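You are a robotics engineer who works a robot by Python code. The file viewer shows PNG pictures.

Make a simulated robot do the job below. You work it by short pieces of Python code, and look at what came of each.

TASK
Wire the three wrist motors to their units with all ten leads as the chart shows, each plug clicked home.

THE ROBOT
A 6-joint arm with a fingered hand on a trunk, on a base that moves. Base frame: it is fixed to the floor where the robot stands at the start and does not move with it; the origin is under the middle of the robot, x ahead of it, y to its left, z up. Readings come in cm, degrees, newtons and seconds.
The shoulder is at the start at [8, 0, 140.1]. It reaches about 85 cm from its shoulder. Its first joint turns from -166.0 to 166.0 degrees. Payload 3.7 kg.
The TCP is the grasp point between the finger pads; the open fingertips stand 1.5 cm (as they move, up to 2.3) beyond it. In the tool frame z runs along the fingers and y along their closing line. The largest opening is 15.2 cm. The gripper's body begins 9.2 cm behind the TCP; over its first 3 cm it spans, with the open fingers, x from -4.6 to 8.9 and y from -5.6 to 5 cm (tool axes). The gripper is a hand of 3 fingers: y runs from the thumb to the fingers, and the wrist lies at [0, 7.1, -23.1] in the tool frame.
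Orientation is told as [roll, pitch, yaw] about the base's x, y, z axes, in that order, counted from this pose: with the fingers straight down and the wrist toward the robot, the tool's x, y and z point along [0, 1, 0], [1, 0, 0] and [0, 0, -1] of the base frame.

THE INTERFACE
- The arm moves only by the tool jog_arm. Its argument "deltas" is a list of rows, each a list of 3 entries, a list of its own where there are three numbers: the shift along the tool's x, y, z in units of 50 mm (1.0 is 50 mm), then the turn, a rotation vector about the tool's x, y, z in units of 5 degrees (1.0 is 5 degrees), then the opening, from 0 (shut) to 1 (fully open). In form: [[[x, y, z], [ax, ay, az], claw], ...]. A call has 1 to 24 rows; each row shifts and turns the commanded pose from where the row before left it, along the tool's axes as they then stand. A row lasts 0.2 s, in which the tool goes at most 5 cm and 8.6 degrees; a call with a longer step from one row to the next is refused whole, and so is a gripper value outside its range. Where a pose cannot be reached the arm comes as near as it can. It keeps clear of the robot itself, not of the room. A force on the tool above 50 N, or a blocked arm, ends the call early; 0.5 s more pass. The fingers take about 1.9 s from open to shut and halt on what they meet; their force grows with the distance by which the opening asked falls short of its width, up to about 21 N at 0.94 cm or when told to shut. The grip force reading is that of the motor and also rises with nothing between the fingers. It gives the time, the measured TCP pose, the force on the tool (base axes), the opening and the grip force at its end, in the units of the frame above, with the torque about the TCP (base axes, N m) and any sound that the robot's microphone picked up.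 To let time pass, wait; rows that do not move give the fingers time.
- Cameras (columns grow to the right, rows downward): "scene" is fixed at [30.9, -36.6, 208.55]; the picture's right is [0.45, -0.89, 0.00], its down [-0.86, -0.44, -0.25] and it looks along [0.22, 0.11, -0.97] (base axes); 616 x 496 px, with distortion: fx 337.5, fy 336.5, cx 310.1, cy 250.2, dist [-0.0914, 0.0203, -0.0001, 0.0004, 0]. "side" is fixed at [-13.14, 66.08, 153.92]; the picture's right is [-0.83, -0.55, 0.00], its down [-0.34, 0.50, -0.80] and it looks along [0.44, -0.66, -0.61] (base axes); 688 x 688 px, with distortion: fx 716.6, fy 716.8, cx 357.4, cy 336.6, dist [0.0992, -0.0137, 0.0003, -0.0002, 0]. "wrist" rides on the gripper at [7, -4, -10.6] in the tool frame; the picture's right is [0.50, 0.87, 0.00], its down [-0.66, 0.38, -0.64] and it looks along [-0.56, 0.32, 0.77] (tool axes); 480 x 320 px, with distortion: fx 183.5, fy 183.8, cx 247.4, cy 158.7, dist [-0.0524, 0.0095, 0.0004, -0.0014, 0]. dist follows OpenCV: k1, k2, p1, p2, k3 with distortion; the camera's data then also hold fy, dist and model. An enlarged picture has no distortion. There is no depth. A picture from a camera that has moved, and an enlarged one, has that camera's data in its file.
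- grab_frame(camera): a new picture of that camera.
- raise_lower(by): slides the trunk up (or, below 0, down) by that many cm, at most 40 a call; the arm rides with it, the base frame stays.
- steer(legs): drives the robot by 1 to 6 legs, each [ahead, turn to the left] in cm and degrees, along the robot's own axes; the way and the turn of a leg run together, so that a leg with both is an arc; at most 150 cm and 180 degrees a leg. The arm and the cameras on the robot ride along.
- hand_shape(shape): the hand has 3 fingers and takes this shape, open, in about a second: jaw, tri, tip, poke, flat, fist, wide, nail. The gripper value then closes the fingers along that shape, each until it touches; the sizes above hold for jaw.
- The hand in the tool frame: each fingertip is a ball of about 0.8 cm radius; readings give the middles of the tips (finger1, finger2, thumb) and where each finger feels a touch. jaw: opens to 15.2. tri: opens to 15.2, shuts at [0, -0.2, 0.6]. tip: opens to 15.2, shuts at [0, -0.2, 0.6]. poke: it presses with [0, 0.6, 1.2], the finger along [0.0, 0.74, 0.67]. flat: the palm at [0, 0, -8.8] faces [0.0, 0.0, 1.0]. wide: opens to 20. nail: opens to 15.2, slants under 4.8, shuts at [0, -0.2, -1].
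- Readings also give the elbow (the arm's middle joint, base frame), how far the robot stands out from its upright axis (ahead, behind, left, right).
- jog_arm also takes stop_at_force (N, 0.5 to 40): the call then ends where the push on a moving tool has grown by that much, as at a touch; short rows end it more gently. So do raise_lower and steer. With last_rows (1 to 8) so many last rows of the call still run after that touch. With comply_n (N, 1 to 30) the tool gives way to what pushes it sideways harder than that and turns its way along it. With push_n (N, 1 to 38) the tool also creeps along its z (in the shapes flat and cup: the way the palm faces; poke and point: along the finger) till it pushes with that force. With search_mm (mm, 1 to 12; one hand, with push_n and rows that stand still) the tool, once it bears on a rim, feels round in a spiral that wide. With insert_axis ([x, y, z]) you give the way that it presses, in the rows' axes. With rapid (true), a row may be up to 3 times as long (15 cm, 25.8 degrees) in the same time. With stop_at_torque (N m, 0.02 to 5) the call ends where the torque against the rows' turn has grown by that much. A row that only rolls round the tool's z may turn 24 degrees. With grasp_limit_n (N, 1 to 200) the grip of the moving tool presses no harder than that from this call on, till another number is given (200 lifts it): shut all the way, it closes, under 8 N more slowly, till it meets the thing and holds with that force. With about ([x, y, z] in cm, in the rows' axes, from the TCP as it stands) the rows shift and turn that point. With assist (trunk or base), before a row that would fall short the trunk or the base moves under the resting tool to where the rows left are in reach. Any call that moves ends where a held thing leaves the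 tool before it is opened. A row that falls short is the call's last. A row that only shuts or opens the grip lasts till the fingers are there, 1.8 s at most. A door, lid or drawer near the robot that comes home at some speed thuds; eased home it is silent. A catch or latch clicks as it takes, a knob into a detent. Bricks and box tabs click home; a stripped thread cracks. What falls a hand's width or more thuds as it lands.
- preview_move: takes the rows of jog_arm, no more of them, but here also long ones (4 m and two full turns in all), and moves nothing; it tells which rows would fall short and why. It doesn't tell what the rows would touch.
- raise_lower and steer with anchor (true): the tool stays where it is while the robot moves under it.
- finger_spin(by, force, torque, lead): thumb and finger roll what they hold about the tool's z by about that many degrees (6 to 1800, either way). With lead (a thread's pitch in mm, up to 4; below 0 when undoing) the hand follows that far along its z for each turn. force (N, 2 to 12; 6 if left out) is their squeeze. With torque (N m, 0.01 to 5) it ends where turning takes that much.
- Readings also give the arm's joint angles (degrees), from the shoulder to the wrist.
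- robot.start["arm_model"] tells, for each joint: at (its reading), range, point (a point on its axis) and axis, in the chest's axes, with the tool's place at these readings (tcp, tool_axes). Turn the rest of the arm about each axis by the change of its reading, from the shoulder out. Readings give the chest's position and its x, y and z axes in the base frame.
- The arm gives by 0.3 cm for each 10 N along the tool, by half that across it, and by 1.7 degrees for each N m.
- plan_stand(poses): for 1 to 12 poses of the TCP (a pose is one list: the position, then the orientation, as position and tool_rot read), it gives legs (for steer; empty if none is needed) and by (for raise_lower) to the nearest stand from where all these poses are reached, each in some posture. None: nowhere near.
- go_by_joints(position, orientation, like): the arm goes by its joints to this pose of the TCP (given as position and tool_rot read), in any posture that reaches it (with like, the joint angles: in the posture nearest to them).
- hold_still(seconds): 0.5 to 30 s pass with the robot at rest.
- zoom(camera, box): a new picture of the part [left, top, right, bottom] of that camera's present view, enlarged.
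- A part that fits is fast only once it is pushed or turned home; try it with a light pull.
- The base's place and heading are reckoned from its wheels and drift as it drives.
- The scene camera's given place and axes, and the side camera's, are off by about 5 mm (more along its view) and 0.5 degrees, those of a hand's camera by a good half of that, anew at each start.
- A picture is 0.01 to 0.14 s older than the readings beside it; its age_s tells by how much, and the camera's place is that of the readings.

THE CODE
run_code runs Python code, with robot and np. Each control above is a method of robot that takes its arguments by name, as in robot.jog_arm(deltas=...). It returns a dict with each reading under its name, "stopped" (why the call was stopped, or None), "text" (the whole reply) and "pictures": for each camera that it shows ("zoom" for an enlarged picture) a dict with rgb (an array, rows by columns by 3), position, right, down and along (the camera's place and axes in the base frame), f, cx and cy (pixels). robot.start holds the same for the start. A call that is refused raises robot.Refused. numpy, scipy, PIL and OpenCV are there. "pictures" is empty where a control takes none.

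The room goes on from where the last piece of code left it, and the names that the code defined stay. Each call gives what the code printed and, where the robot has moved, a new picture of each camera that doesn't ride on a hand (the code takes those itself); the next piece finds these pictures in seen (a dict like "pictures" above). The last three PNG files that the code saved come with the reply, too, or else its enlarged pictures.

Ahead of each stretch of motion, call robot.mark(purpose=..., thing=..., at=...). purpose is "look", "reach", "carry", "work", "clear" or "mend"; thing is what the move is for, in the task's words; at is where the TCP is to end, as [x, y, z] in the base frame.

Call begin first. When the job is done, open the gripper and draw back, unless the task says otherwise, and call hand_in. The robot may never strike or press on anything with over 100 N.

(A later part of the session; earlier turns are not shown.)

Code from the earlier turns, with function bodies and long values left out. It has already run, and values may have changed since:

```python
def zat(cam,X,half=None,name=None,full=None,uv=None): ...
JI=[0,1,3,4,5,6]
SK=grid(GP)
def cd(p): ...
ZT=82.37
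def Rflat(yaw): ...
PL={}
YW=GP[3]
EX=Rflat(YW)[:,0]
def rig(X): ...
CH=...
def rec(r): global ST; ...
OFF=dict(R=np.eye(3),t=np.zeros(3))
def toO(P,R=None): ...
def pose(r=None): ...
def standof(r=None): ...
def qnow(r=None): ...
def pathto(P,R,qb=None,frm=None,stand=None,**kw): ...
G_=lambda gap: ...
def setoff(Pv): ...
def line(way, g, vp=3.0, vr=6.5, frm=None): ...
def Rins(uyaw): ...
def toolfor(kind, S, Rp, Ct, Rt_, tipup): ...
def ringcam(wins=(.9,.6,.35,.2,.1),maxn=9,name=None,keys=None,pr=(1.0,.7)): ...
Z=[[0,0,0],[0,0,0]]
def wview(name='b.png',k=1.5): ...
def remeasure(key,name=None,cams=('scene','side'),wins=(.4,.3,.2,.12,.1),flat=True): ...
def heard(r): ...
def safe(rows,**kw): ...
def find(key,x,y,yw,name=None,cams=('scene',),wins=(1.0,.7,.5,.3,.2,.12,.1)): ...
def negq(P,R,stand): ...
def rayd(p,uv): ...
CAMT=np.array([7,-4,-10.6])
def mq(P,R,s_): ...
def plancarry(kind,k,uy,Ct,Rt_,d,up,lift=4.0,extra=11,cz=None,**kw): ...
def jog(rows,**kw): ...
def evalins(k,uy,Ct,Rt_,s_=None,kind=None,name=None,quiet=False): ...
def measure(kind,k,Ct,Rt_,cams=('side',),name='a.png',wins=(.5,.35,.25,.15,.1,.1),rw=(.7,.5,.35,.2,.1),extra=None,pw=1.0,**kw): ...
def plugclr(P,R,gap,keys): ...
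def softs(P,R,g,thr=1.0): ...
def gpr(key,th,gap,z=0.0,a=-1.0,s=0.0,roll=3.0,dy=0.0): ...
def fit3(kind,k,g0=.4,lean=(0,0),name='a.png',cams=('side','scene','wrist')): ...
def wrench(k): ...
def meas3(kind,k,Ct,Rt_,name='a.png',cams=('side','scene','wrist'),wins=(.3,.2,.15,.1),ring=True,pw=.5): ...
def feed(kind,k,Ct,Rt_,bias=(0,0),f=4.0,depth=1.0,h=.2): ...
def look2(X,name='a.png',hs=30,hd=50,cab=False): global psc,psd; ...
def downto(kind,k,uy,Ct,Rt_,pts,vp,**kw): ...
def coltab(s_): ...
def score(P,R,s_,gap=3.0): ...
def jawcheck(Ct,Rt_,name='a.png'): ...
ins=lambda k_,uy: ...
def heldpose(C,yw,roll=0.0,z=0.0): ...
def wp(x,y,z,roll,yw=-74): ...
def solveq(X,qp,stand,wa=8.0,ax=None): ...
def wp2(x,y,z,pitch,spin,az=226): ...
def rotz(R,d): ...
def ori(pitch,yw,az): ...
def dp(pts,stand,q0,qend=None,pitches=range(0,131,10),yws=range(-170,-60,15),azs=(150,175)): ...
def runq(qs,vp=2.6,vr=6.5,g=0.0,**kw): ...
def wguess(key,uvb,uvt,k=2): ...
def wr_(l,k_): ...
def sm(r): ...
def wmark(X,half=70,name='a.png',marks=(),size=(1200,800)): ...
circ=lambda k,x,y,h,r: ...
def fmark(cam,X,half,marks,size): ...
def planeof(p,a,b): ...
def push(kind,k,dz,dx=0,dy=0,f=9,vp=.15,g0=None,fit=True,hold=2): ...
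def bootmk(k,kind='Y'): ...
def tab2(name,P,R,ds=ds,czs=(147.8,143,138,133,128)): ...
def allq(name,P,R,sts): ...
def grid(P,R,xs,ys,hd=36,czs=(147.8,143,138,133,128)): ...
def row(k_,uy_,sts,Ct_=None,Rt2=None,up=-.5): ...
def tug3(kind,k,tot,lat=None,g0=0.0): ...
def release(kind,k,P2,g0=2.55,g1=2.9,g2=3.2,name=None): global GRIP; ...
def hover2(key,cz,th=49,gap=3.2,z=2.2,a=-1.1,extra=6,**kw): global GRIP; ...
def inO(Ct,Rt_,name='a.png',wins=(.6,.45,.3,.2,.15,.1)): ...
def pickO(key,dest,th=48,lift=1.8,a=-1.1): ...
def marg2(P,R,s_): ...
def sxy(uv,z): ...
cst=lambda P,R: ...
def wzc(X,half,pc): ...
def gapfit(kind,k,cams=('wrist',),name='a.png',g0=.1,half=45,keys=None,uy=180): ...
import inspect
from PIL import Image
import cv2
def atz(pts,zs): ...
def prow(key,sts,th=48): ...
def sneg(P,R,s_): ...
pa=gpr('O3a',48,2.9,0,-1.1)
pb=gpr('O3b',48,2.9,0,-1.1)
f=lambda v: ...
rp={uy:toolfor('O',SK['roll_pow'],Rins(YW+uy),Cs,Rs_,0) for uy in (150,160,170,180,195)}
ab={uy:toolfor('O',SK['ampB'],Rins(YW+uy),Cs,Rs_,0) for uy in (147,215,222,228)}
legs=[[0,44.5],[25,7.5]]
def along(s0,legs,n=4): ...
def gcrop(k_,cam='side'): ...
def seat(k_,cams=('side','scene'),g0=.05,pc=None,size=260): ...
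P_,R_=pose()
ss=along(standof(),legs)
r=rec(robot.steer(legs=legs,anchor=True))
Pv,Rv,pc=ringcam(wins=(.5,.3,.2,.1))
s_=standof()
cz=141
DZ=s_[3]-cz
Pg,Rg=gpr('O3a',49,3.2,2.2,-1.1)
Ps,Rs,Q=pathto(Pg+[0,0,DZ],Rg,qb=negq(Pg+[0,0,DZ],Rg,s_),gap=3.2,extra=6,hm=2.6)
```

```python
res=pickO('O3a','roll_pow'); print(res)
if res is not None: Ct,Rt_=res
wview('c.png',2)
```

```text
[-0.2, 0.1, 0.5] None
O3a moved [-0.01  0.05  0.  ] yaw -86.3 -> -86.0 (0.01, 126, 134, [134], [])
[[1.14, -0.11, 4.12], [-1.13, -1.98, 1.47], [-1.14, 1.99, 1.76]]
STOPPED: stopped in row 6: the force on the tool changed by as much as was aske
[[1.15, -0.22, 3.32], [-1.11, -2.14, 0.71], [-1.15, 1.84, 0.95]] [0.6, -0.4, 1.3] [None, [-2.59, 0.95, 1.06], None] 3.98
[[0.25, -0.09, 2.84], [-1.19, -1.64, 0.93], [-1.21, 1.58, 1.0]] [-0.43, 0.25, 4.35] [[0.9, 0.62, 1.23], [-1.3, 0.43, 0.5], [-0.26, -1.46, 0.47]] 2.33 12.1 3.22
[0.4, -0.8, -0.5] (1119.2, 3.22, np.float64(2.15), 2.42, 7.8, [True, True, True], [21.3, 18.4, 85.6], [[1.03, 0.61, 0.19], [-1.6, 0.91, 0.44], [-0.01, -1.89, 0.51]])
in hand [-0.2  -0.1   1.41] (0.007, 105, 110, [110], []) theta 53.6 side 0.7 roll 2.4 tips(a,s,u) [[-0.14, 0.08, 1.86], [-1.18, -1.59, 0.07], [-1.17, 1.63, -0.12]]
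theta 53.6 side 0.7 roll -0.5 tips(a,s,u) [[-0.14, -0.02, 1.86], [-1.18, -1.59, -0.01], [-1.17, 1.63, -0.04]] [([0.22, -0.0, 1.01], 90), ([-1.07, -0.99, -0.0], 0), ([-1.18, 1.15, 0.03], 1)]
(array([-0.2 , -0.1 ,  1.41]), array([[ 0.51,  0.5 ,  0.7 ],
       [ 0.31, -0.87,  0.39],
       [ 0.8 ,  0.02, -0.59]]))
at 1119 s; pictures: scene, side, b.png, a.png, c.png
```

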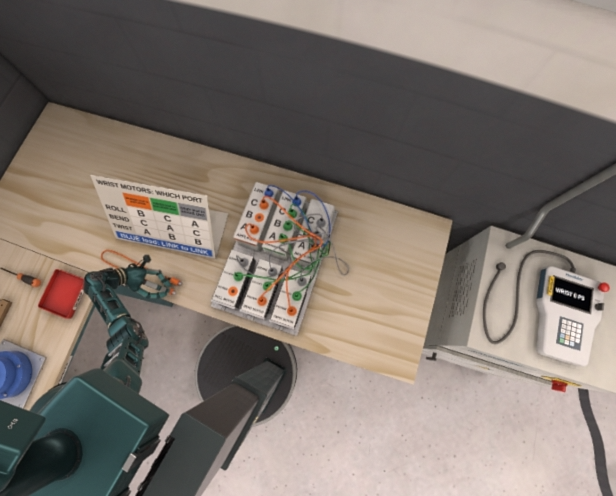

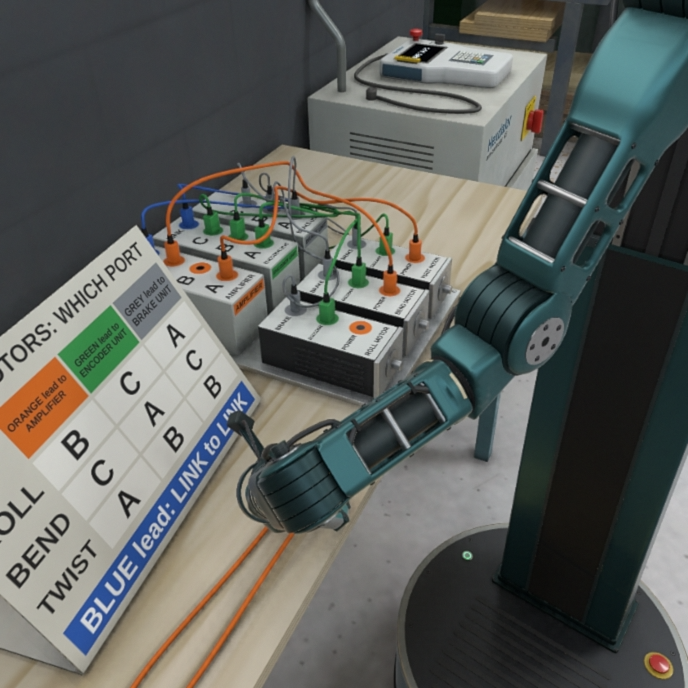

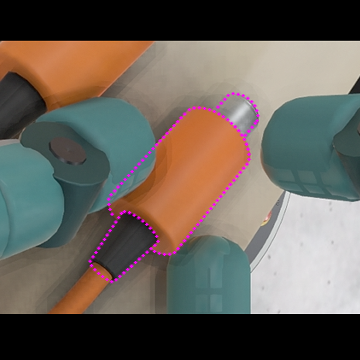

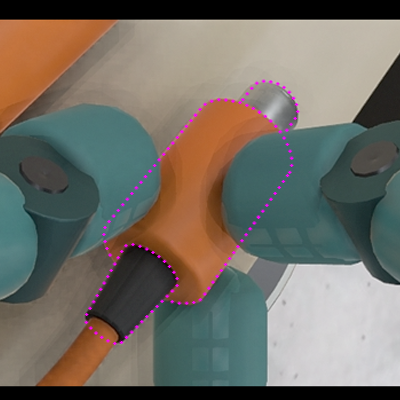

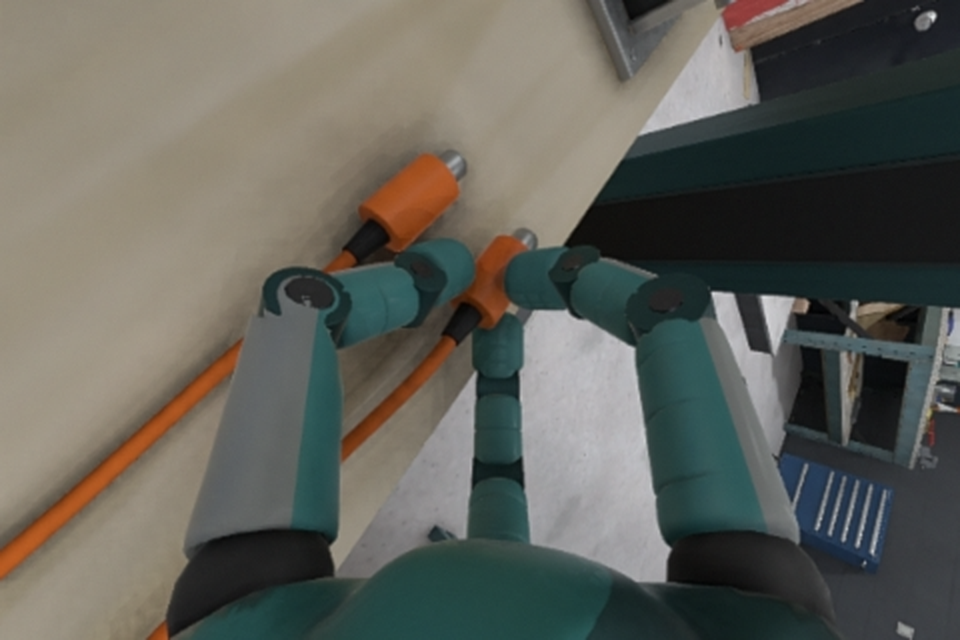

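```python
k='roll_pow'; GRIP=G_(1.2)
for uy in (160,170,180,190,200): evalins(k,uy,Ct,Rt_)
uy=180; PAD=2.5
pre,rows,Ps,Rs,Q=plancarry('O',k,uy,Ct,Rt_,0,3.0,lift=0,extra=5,vp=2.4,vr=6); PAD=2
print(np.array([R@Rt_[:,0] for R in Rs])[::2].round(2))
```

```text
roll_pow 160  21/ 17/18 hard {'motors': (0.7, 0)} soft {} cam [ 21.2 -10.2  99.8]
roll_pow 170  14/ 17/18 hard {'motors': (0.7, 0)} soft {} cam [ 22.3 -12.3  99.8]
roll_pow 180  15/ 17/18 hard {'motors': (0.7, 0)} soft {} cam [ 23.7 -14.2  99.8]
roll_pow 190  22/ 18/18 hard {'motors': (0.7, 0)} soft {} cam [ 25.3 -15.8  99.8]
roll_pow 200  22/ 18/16 hard {'motors': (0.7, 0)} soft {} cam [ 27.3 -17.   99.8]
rows 21 len 31 arm clr 16.3 hand clr 1.3 margin 11.6 zmax 100 q [  18.   24.    0.   56.  -43.  -87. -154.] [ 67. -22.   0. 132. -51. -67. -93.]
[[   0   23   19   86   29   24   96   18   24   56  -43  -87 -154   27   18   27   18]
 [   2   24   17   87   29   21   98   20   20   67  -46  -91 -152   26   17   26   17]
 [   4   25   15   89   30   17  101   23   14   81  -49  -93 -149   25   15   25   15]
 [   6   26   13   91   30   13  103   26    9   93  -51  -93 -145   25   12   25   12]
 [   8   27   11   92   30    9  105   30    4  104  -53  -93 -141   24   10   24   10]
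 [  10   29    8   94   29    4  107   33   -1  114  -54  -91 -136   24    8   24    8]
 [  12   29    6   96   28    0  108   38   -5  122  -55  -89 -131   25    7   25    7]
 [  14   30    3   98   27   -4  109   43  -10  129  -55  -86 -124   24    6   24    6]
 [  16   31    1   99   26   -7  109   49  -14  134  -54  -81 -116   23    4   23    4]
 [  18   32   -2   99   25  -10  107   56  -18  135  -53  -76 -106   22    3   22    3]
 [  20   33   -5   98   24  -13  104   65  -22  133  -51  -68  -95   20    3   20    3]]
[[ 0.08 -0.99 -0.1 ]
 [-0.   -0.98 -0.17]
 [-0.09 -0.95 -0.3 ]
 [-0.16 -0.89 -0.43]
 [-0.2  -0.8  -0.56]
 [-0.21 -0.7  -0.68]
 [-0.2  -0.58 -0.79]
 [-0.17 -0.44 -0.88]
 [-0.11 -0.31 -0.94]
 [-0.06 -0.17 -0.98]
 [-0.01 -0.02 -1.  ]]
at 1119 s; pictures: none, as the robot has not moved
```

```python
uy=188; PAD=2.5
pre,rows,Ps,Rs,Q=plancarry('O',k,uy,Ct,Rt_,0,3.0,lift=0,extra=5,vp=2.4,vr=6); PAD=2
robot.mark(purpose='carry',thing='orange lead',at=toO(toolfor('O',SK[k],Rins(YW+uy),Ct,Rt_,0)[0]).tolist())
r=safe(rows,grasp_limit_n=14); print(r['force'],sm(r),heard(r))
Ct,Rt_=inO(Ct,Rt_); wview('c.png',2)
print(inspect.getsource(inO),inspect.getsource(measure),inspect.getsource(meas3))
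```

```text
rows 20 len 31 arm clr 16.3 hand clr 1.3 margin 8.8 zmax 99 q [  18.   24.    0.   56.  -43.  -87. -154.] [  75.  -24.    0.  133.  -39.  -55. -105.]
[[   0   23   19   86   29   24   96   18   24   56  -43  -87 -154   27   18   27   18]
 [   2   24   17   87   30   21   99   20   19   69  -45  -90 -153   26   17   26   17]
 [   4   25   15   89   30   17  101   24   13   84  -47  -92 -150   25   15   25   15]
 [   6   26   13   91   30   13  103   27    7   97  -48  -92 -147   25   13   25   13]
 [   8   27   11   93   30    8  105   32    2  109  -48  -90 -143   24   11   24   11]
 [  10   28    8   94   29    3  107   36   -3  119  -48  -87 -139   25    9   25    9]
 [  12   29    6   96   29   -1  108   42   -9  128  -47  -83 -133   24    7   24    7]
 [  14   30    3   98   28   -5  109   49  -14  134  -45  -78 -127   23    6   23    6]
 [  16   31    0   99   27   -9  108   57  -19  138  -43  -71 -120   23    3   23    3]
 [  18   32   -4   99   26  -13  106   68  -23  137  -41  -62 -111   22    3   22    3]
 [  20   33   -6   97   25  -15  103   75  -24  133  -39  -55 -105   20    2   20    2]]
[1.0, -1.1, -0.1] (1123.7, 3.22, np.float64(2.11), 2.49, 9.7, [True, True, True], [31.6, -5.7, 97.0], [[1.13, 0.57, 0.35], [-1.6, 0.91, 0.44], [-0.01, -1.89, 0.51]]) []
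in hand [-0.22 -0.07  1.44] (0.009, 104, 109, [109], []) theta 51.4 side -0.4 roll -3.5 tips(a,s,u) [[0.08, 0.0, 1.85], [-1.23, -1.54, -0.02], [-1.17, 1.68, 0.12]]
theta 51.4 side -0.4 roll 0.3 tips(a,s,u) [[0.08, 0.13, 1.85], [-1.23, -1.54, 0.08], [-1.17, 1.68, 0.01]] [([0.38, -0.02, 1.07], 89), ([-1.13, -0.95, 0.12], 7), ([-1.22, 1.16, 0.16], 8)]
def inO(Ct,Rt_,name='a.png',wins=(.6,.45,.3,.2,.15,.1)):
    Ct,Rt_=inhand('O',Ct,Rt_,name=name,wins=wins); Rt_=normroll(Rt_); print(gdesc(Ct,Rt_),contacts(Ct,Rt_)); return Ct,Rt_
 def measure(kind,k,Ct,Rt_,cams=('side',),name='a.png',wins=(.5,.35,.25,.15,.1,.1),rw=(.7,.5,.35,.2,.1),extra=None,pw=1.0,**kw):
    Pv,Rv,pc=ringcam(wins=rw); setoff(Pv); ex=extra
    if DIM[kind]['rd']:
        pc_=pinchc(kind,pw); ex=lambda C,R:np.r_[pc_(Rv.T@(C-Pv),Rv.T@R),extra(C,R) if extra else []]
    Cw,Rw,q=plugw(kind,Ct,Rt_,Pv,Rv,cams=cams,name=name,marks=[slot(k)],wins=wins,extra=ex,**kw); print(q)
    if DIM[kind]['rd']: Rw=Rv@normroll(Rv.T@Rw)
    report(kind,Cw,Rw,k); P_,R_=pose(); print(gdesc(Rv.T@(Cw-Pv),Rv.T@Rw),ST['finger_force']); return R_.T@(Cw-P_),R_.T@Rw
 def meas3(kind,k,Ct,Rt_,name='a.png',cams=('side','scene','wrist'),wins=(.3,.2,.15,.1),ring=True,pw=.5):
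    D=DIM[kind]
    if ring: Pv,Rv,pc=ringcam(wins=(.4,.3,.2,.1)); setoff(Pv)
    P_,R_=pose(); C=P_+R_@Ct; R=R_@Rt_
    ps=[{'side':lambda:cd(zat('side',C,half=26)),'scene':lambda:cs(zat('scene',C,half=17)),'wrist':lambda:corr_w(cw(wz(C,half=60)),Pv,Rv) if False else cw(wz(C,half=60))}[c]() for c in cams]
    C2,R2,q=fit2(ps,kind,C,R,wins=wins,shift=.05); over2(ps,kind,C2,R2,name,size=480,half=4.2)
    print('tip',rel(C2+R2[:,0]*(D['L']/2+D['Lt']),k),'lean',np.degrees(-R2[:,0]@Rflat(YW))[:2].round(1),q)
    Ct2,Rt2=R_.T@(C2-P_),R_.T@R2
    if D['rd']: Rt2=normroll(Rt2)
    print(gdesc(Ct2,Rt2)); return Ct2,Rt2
at 1124 s; pictures: scene, side, a.png, c.png
```

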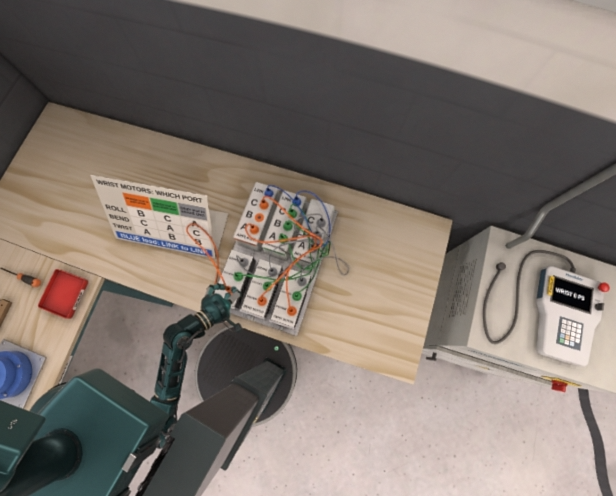

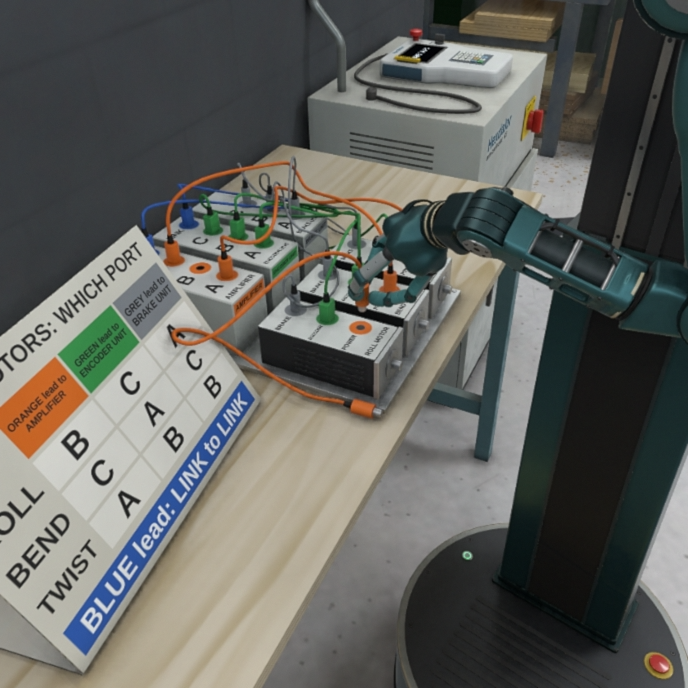

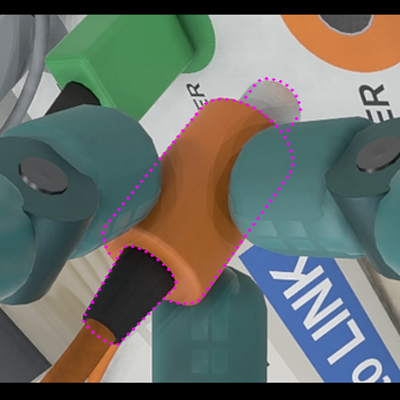

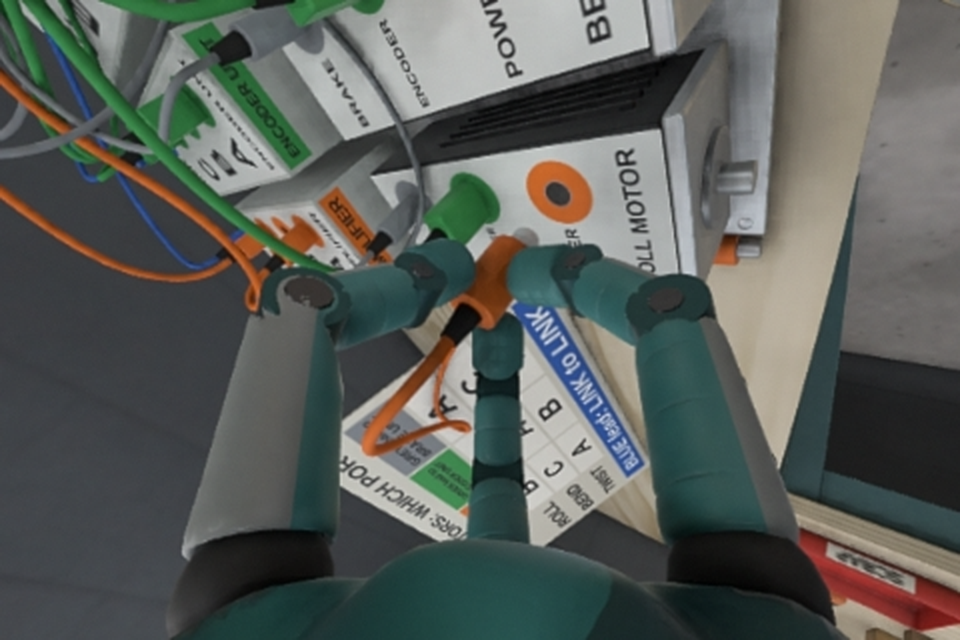

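```python
Pv,Rv,pc=ringcam(wins=(.7,.5,.35,.2,.1)); setoff(Pv)
look2(np.array([36,5,88.]),'a.png',hs=55,hd=125)
p=cd(zat('side',np.array([28,2,83.4]),half=45)); Image.fromarray(cv2.resize(p['rgb'],(800,800),interpolation=cv2.INTER_CUBIC)).save('b.png')
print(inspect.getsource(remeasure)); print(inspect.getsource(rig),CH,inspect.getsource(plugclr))
```

```text
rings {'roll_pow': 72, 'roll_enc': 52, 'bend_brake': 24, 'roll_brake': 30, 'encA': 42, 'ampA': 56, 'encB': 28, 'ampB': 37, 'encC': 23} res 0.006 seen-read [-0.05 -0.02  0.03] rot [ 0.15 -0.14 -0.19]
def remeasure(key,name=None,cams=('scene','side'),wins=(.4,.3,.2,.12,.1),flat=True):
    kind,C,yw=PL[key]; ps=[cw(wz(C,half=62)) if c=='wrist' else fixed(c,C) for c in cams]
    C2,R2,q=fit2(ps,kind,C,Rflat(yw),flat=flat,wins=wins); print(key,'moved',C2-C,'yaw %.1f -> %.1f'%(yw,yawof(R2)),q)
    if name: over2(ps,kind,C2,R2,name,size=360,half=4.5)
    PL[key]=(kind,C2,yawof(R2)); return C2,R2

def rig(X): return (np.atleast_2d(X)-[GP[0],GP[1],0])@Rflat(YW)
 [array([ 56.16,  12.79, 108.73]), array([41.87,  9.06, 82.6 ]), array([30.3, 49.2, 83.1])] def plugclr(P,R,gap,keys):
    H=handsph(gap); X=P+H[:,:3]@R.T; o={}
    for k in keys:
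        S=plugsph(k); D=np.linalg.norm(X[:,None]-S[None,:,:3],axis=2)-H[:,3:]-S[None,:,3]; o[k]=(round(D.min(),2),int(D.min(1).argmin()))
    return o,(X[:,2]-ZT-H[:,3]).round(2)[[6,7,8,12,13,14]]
at 1124 s; pictures: a.png, b.png
```

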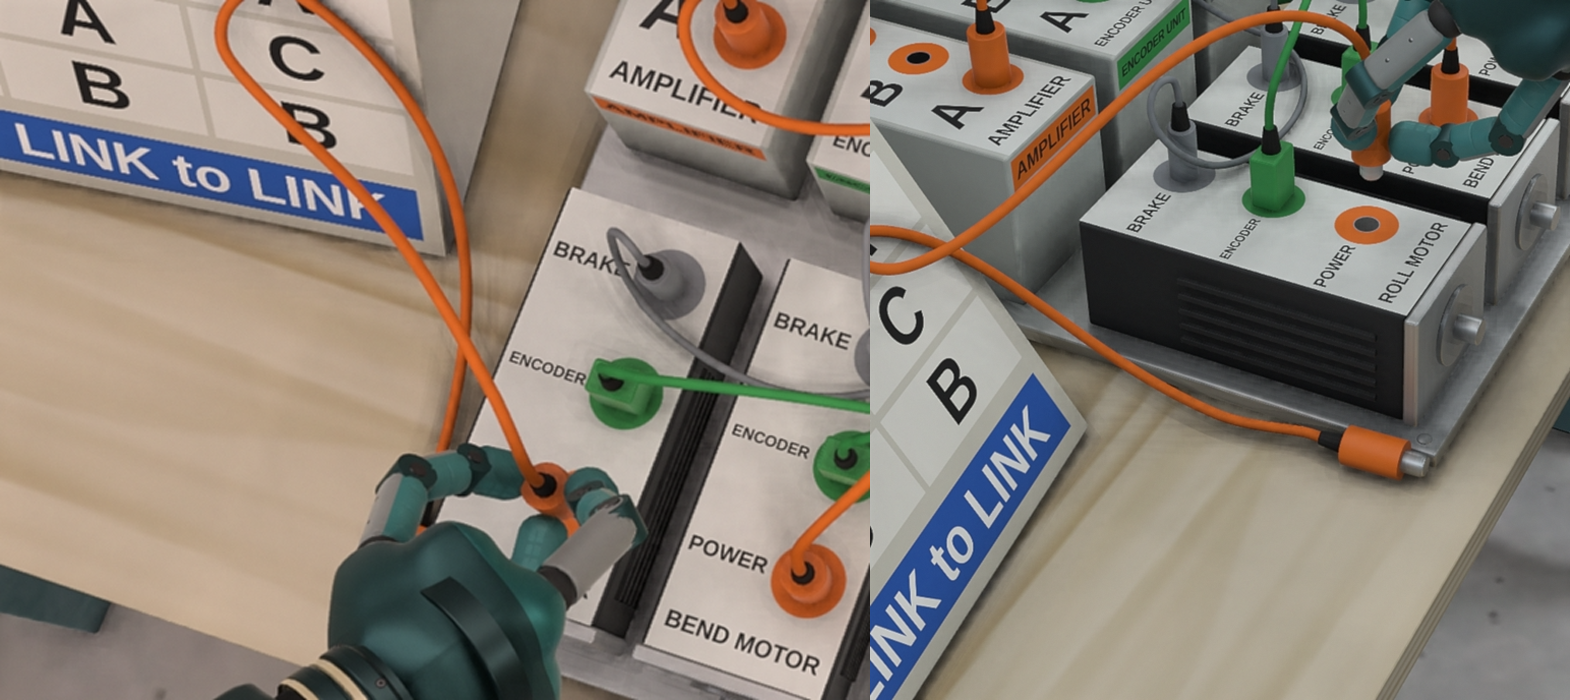

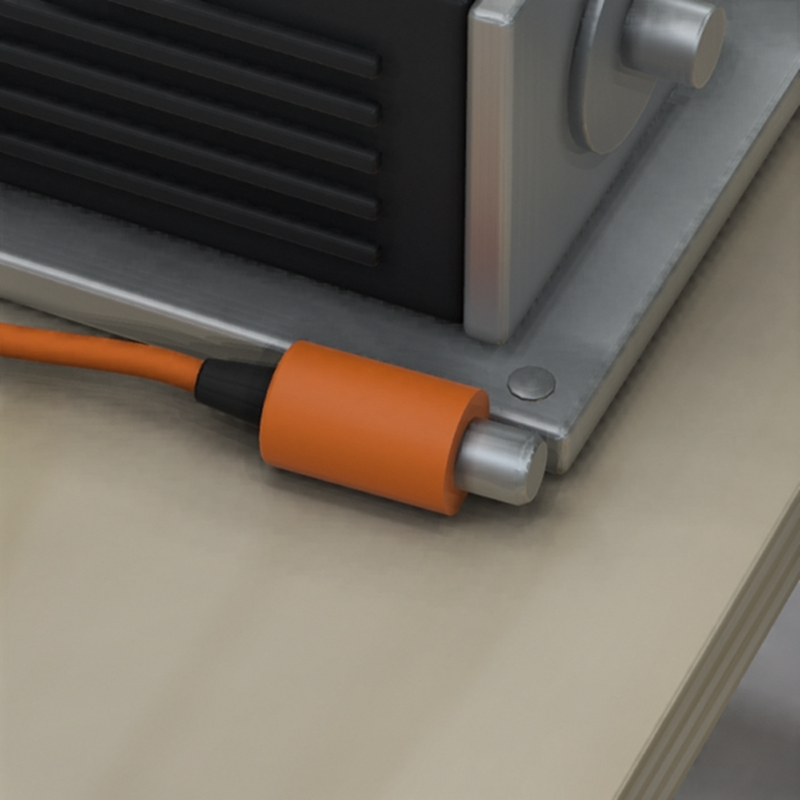

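```python
print({k_:(PL[k_][1].round(1),round(PL[k_][2])) for k_ in PL})
o_,v=rayd(p,np.array([378,430])*p['rgb'].shape[1]/800); X=o_+v*(ZT+1.03-o_[2])/v[2]; print(X)
find('O3b',X[0],X[1],190,name='a.png',cams=('side',)); print(rig(PL['O3b'][1]),PL['O3b'][2]-YW)
for px,z in (((560,472),ZT),((0,300),ZT),((470,320),ZT+.7),((150,232),ZT+.7),((615,795),ZT),((798,485),ZT)):
    o_,v=rayd(p,np.array(px)*p['rgb'].shape[1]/800); print(px,rig(o_+v*(z-o_[2])/v[2]).round(2))
```

```text
{'O1a': (array([ 77.4, -57.3,  83.4]), -66), 'O1b': (array([ 61.1, -62.9,  83.4]), -81), 'G1a': (array([ 58.9, -45.2,  83.2]), -98), 'G1b': (array([ 69.2, -49.8,  83.2]), -61), 'G2a': (array([ 53.4, -51.6,  83.2]), -158), 'G2b': (array([ 83.1, -40.2,  83.2]), -6), 'Ba': (array([ 54.1, -36.2,  83.1]), 169), 'Bb': (array([ 52.3, -40.9,  83.1]), 180), 'Y1a': (array([ 53.6, -62.5,  83.2]), -115), 'Y1b': (array([ 51.2, -58.5,  83.1]), -64), 'Y2a': (array([ 52.7, -59.4,  83.1]), -119), 'Y2b': (array([ 60.5, -54.6,  83.1]), -84), 'G3a': (array([ 47.1, -63.8,  83.2]), -77), 'G3b': (array([ 50.5, -66.3,  83.2]), -80), 'O2a': (array([ 41.8, -43.8,  83.4]), 75), 'O2b': (array([ 52.8, -33.1,  83.4]), 13), 'O3a': (array([22.9, 17.8, 83.4]), -86), 'O3b': (array([26.9, 18.1, 83.4]), -86), 'Y3a': (array([ 51.2, -52.4,  83.1]), -83), 'Y3b': (array([ 50.4, -53.5,  83.1]), -52), 'tmp': (array([ 58. , -68.3,  83.1]), -92), 'L': (array([ 55. , -52. ,  83.1]), -120)}
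[27.66  2.85 83.4 ]
O3b moved [ 0.09 -0.03  0.  ] yaw 190.0 -> -168.7 (0.01, 127, 144, [144], [])
[[-10.13  19.96  83.4 ]] -177.08828454056024
(560, 472) [[-12.84  18.65  82.37]]
(0, 300) [[-2.69 18.79 82.37]]
(470, 320) [[-10.33  16.64  83.07]]
(150, 232) [[-4.57 16.9  83.07]]
(615, 795) [[-16.45  24.86  82.37]]
(798, 485) [[-16.45  17.31  82.37]]
at 1124 s; pictures: a.png
```

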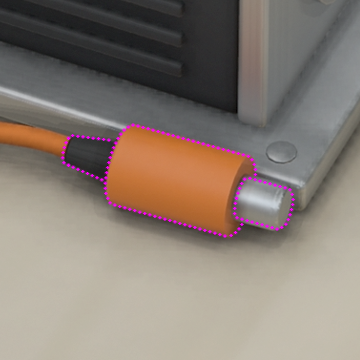

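```python
Ct,Rt_=measure('O',k,Ct,Rt_,pw=0,name='a.png')
r=downto('O',k,uy,Ct,Rt_,[(0,0,1.6),(0,0,.5)],[.65,.4],stop_at_force=3.5)
Ct,Rt_=meas3('O',k,Ct,Rt_,name='b.png')
```

```text
rings {'roll_pow': 72, 'roll_enc': 52, 'bend_brake': 24, 'roll_brake': 30, 'encA': 41, 'ampA': 56, 'encB': 27, 'ampB': 37, 'encC': 22} res 0.006 seen-read [-0.01 -0.    0.01] rot [ 0.14 -0.12 -0.19]
(0.009, 153, 172, [107, 65], [[0.0, 0.0]])
tip-socket (rig) [-0.25 -0.11  3.15] lean -1.2 -0.3 u yaw 7.4
theta 52.1 side 0.4 roll -0.3 tips(a,s,u) [[0.11, 0.06, 1.76], [-1.16, -1.6, -0.03], [-1.14, 1.62, -0.08]] 9.7
[-0.6, -0.9, -0.4] 9.8 3.22 [[0.75, 0.4, 0.95], [-1.32, 0.41, 0.49], [-0.24, -1.37, 0.41]] []
rings {'roll_pow': 48, 'roll_enc': 49, 'bend_brake': 23, 'roll_brake': 30, 'encA': 37, 'ampA': 56} res 0.004 seen-read [0.01 0.11 0.01] rot [ 0.01 -0.04 -0.15]
tip [0.12 0.07 0.55] lean [0.2 0.6] (0.012, 194, 229, [49, 78, 102], [[0.02, 0.0], [-0.02, 0.02]])
theta 51.8 side -0.2 roll 0.1 tips(a,s,u) [[0.07, 0.07, 1.77], [-1.22, -1.59, -0.01], [-1.17, 1.63, -0.07]]
at 1125 s; pictures: scene, side, a.png, b.png
```

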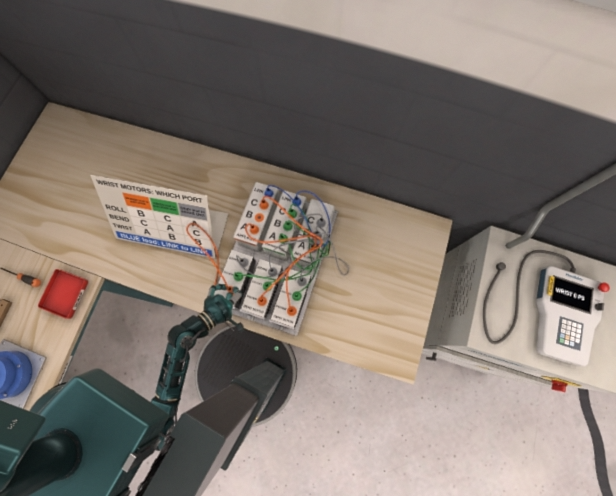

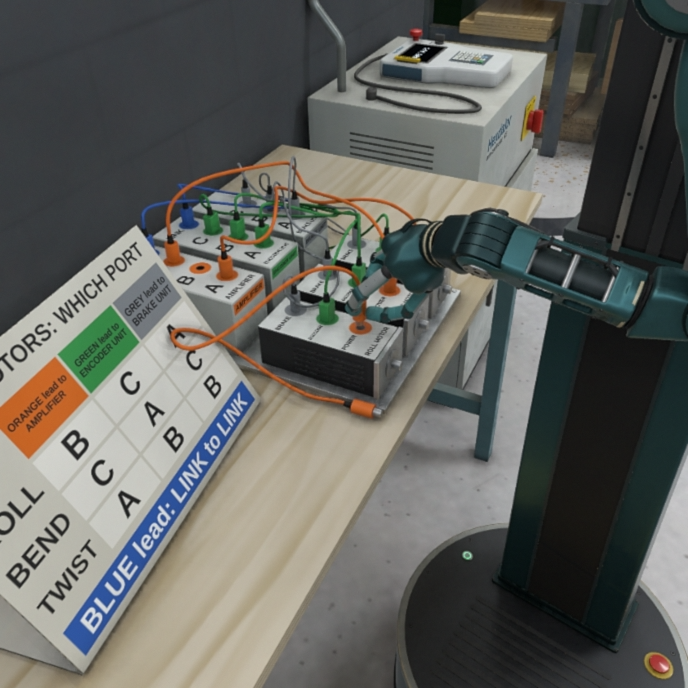

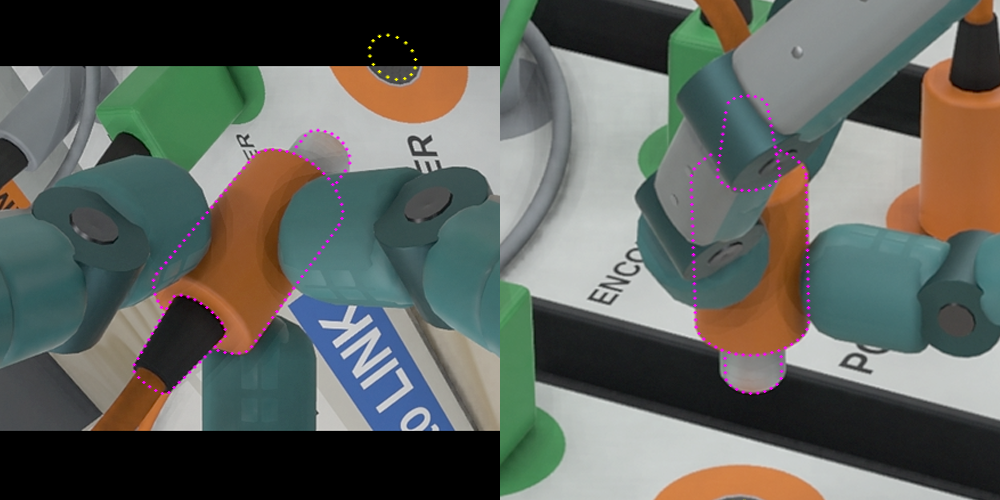

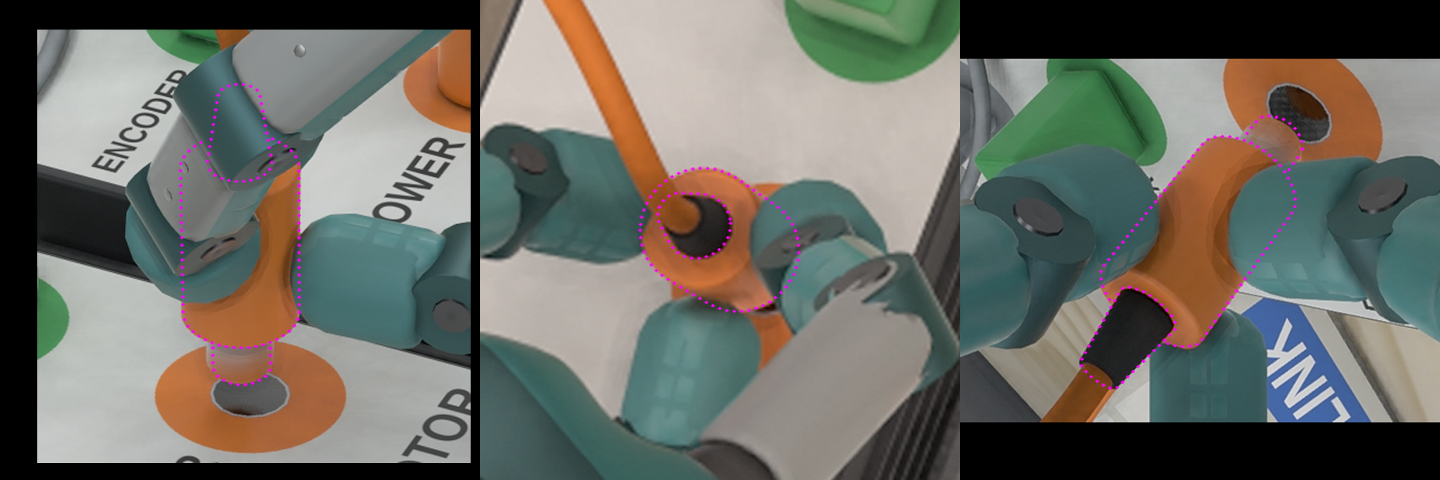

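```python
robot.mark(purpose='work',thing='orange lead',at=toO(toolfor('O',SK[k],Rins(YW+uy),Ct,Rt_,-1.2)[0]).tolist())
e=feed('O',k,Ct,Rt_,f=4,depth=.75,h=.25); C2,R2=fit3('O',k,.5)
```

```text
STOPPED: stopped in row 13: the force on the tool changed by as much as was ask
rings {'roll_pow': 35, 'roll_enc': 32, 'bend_brake': 22, 'roll_brake': 30} res 0.004 seen-read [ 0.04 -0.2   0.09] rot [ 0.23 -0.08 -0.22]
fed [-0.18 -0.1  -0.57] (array([-0.7,  0.2, -0.6]), array([-3.,  4.,  1.])) 14.0 3.08 []
rings {'roll_pow': 35, 'roll_enc': 32, 'bend_brake': 22, 'roll_brake': 30} res 0.004 seen-read [-0.01 -0.01  0.02] rot [ 0.22 -0.03 -0.17]
foot [-0.03 -0.01  0.62] lean [-1.6 -0.1] (0.023, 197, 224, [53, 76, 95], [[0.02, 0.01], [-0.02, 0.02]])
theta 54.0 side 0.5 roll -0.3 tips(a,s,u) [[-0.16, -0.08, 1.9], [-1.22, -1.55, 0.04], [-1.15, 1.53, 0.03]] [([0.49, -0.05, 1.09], 88), ([-1.18, -0.99, -0.04], -2), ([-1.2, 1.12, 0.2], 10)]
at 1129 s; pictures: scene, side, a.png
```

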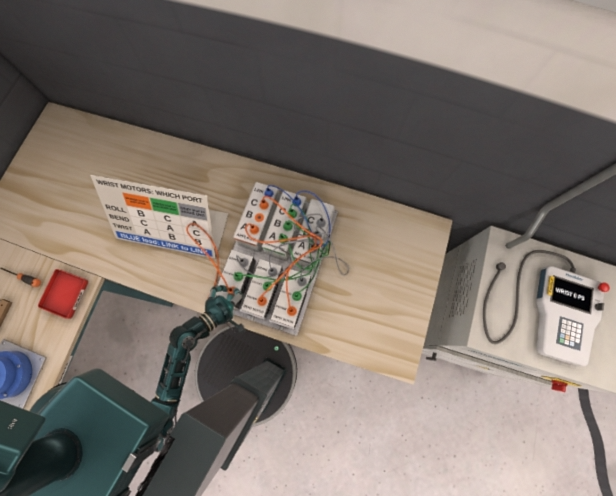

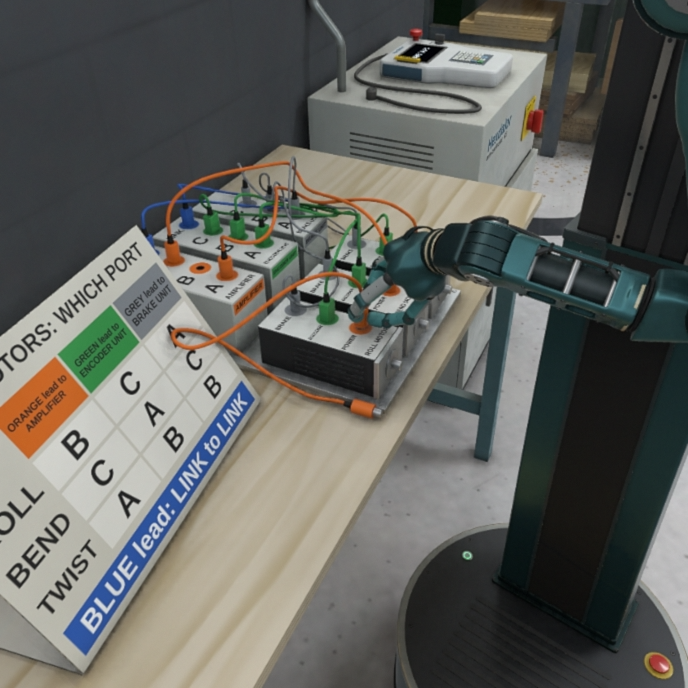

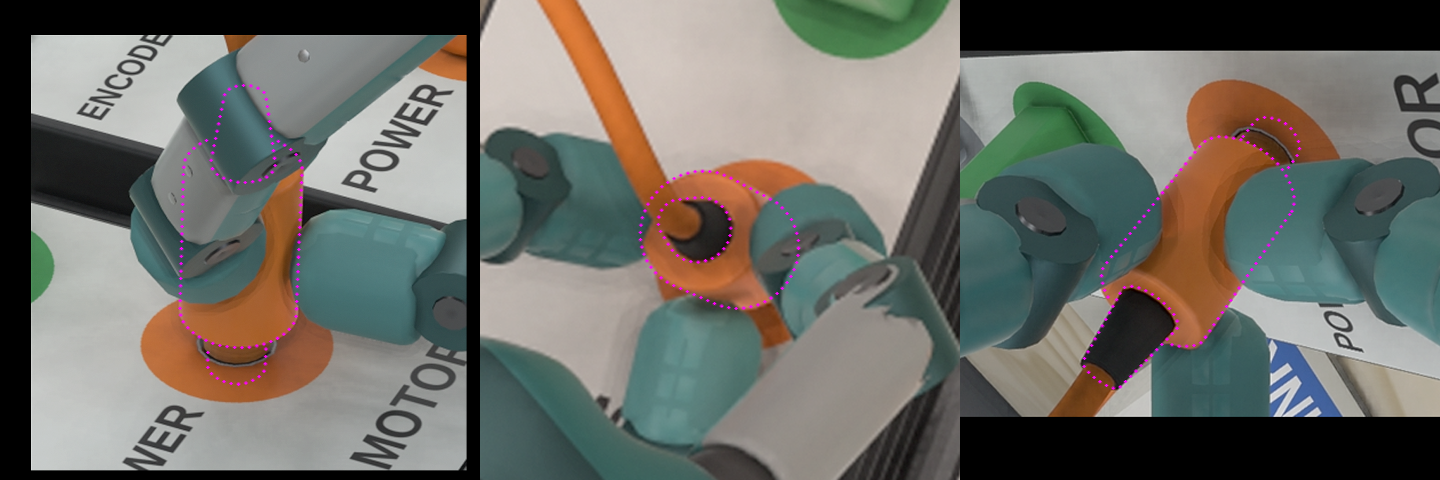

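```python
GRIP=G_(1.05); P_,R_=pose()
r=jog(line([(P_+EX*.04-[0,0,.4],R_),(P_+EX*.05-[0,0,1.6],R_)],0.0,vp=[.2,.15])+[Z+[0.0]]*2,stop_at_force=14,grasp_limit_n=15); print('push',wrench(k),heard(r),sm(r))
C2,R2=fit3('O',k,.0)
```

```text
push (array([-3.7, -1.5, 12.2]), array([-8.,  4.,  0.])) ['heard: snap'] (1132.2, 3.18, np.float64(2.11), 2.47, 14.7, [True, True, True], [31.6, -5.7, 92.4], [[0.98, 0.7, 0.22], [-1.43, 0.95, 0.44], [-0.09, -1.93, 0.53]])
rings {'roll_pow': 19, 'roll_enc': 27, 'bend_brake': 21, 'roll_brake': 31} res 0.004 seen-read [-0.1   0.13 -0.01] rot [ 0.26 -0.03  0.05]
foot [-0.01 -0.   -0.11] lean [-0.7  0.1] (0.019, 188, 211, [40, 76, 95], [[0.01, -0.0], [-0.02, 0.02]])
theta 52.4 side 0.6 roll -0.4 tips(a,s,u) [[0.03, -0.11, 1.93], [-0.98, -1.52, 0.23], [-1.11, 1.64, -0.02]] [([0.6, -0.05, 1.02], 87), ([-1.04, -0.98, 0.05], 3), ([-1.15, 1.12, 0.22], 11)]
at 1132 s; pictures: scene, side, a.png
```

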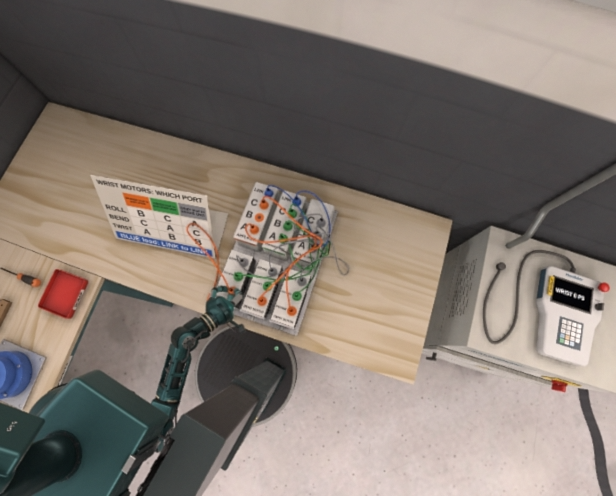

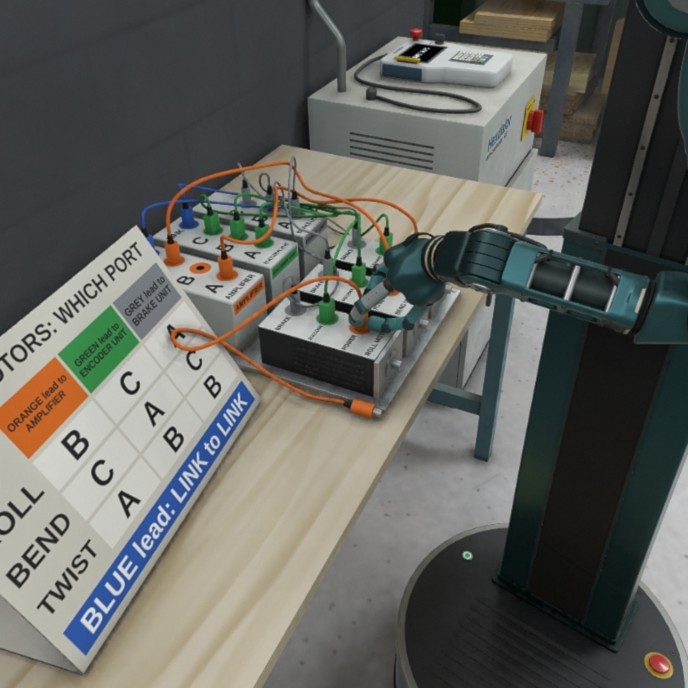

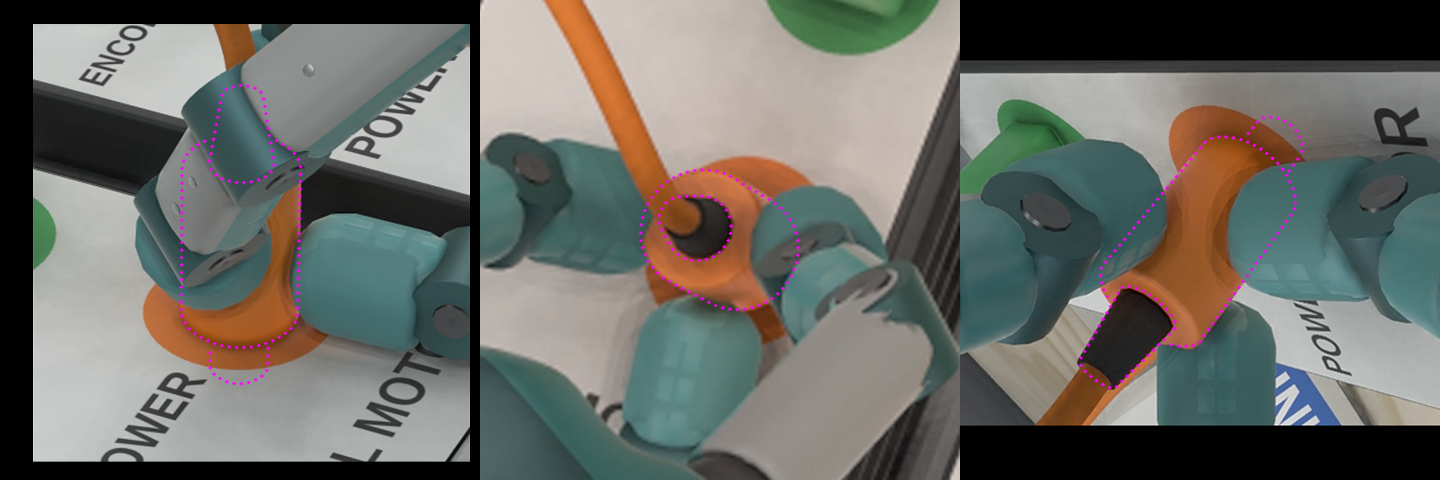

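```python
C2,R2=tug3('O',k,.95,g0=-.05)
```

```text
tug [-0.88, 0.95, -4.98] [] (1134.3, 3.1, np.float64(2.07), 2.38, 15.1, [True, True, True], [31.6, -5.6, 92.5], [[1.01, 0.61, 0.39], [-1.43, 0.95, 0.44], [0.08, -1.76, 0.43]])
rings {'roll_pow': 21, 'roll_enc': 27, 'bend_brake': 21, 'roll_brake': 31} res 0.004 seen-read [ 0.06 -0.14 -0.  ] rot [ 0.04 -0.05 -0.14]
foot [-0.01 -0.01 -0.1 ] lean [-0.7 -0.9] (0.019, 188, 215, [48, 74, 93], [[0.0, -0.02], [-0.03, 0.01]])
theta 53.2 side 1.2 roll -0.9 tips(a,s,u) [[-0.02, -0.01, 1.81], [-1.11, -1.52, 0.2], [-1.21, 1.58, 0.21]] [([0.49, -0.11, 1.11], 84), ([-1.17, -0.94, 0.06], 4), ([-1.3, 1.12, 0.19], 10)]
at 1134 s; pictures: scene, side, a.png
```

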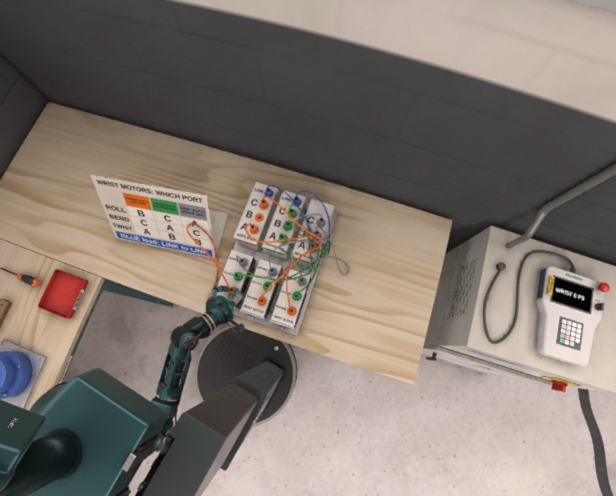

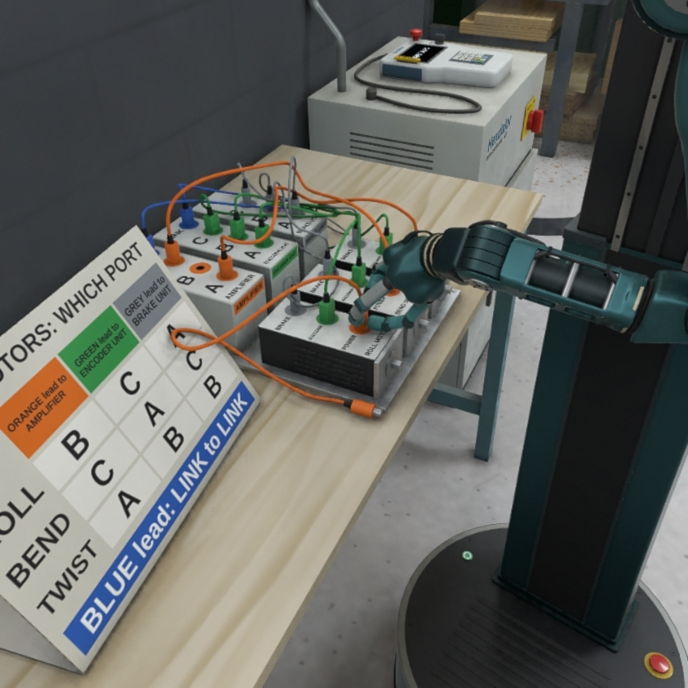

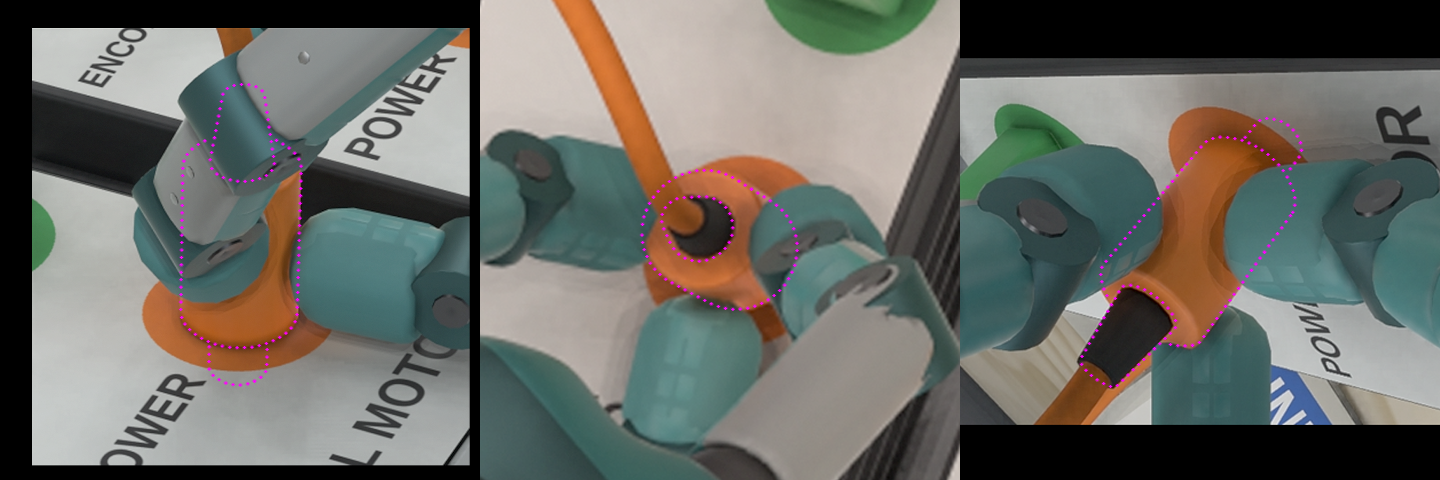

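```python
look2(np.array([38,7,90.]),'a.png',hs=62,hd=135)
s_=standof()
for xy in ((28,7),(29,12),(29,18),(28,26)):
    o=[]
    for yw in (90,120,150,180,195,210,225,240,255,270,290):
        PL['tmp']=('O',np.array([*xy,83.4]),yw); P,R=gpr('tmp',48,2.9,0,-1.1); b=max((score(P,R,(*s_[:3],cz)),cz) for cz in (147.5,141,135,129)); q=negq(P,R,(*s_[:3],b[1]))
        o.append('%d:%s'%(yw,'--' if q is None else '%.0f@%.0f(%d,%d)'%(*b,q[5],q[6])))
    print(xy,' '.join(o))
```

```text
(28, 7) 90:3@148(-107,-46) 120:-- 150:7@141(-107,-87) 180:-- 195:0@135(-114,-122) 210:4@135(-111,-132) 225:21@141(-93,-131) 240:23@141(-92,-142) 255:18@141(-88,-153) 270:21@148(-71,-150) 290:7@129(-94,164)
(29, 12) 90:-6@148(-103,-40) 120:-- 150:-- 180:-- 195:-- 210:8@135(-101,-121) 225:13@135(-102,-133) 240:15@135(-100,-145) 255:26@141(-84,-145) 270:14@141(-81,-158) 290:12@148(-62,-160)
(29, 18) 90:11@148(-97,-33) 120:3@141(-111,-53) 150:-- 180:-- 195:-- 210:-- 225:9@129(-106,-131) 240:9@129(-106,-145) 255:23@135(-91,-146) 270:12@141(-75,-145) 290:5@141(-73,-167)
(28, 26) 90:19@148(-88,-27) 120:-- 150:-- 180:-- 195:-- 210:-- 225:-- 240:-- 255:-- 270:16@129(-91,-155) 290:6@135(-79,-165)
at 1134 s; pictures: a.png
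```

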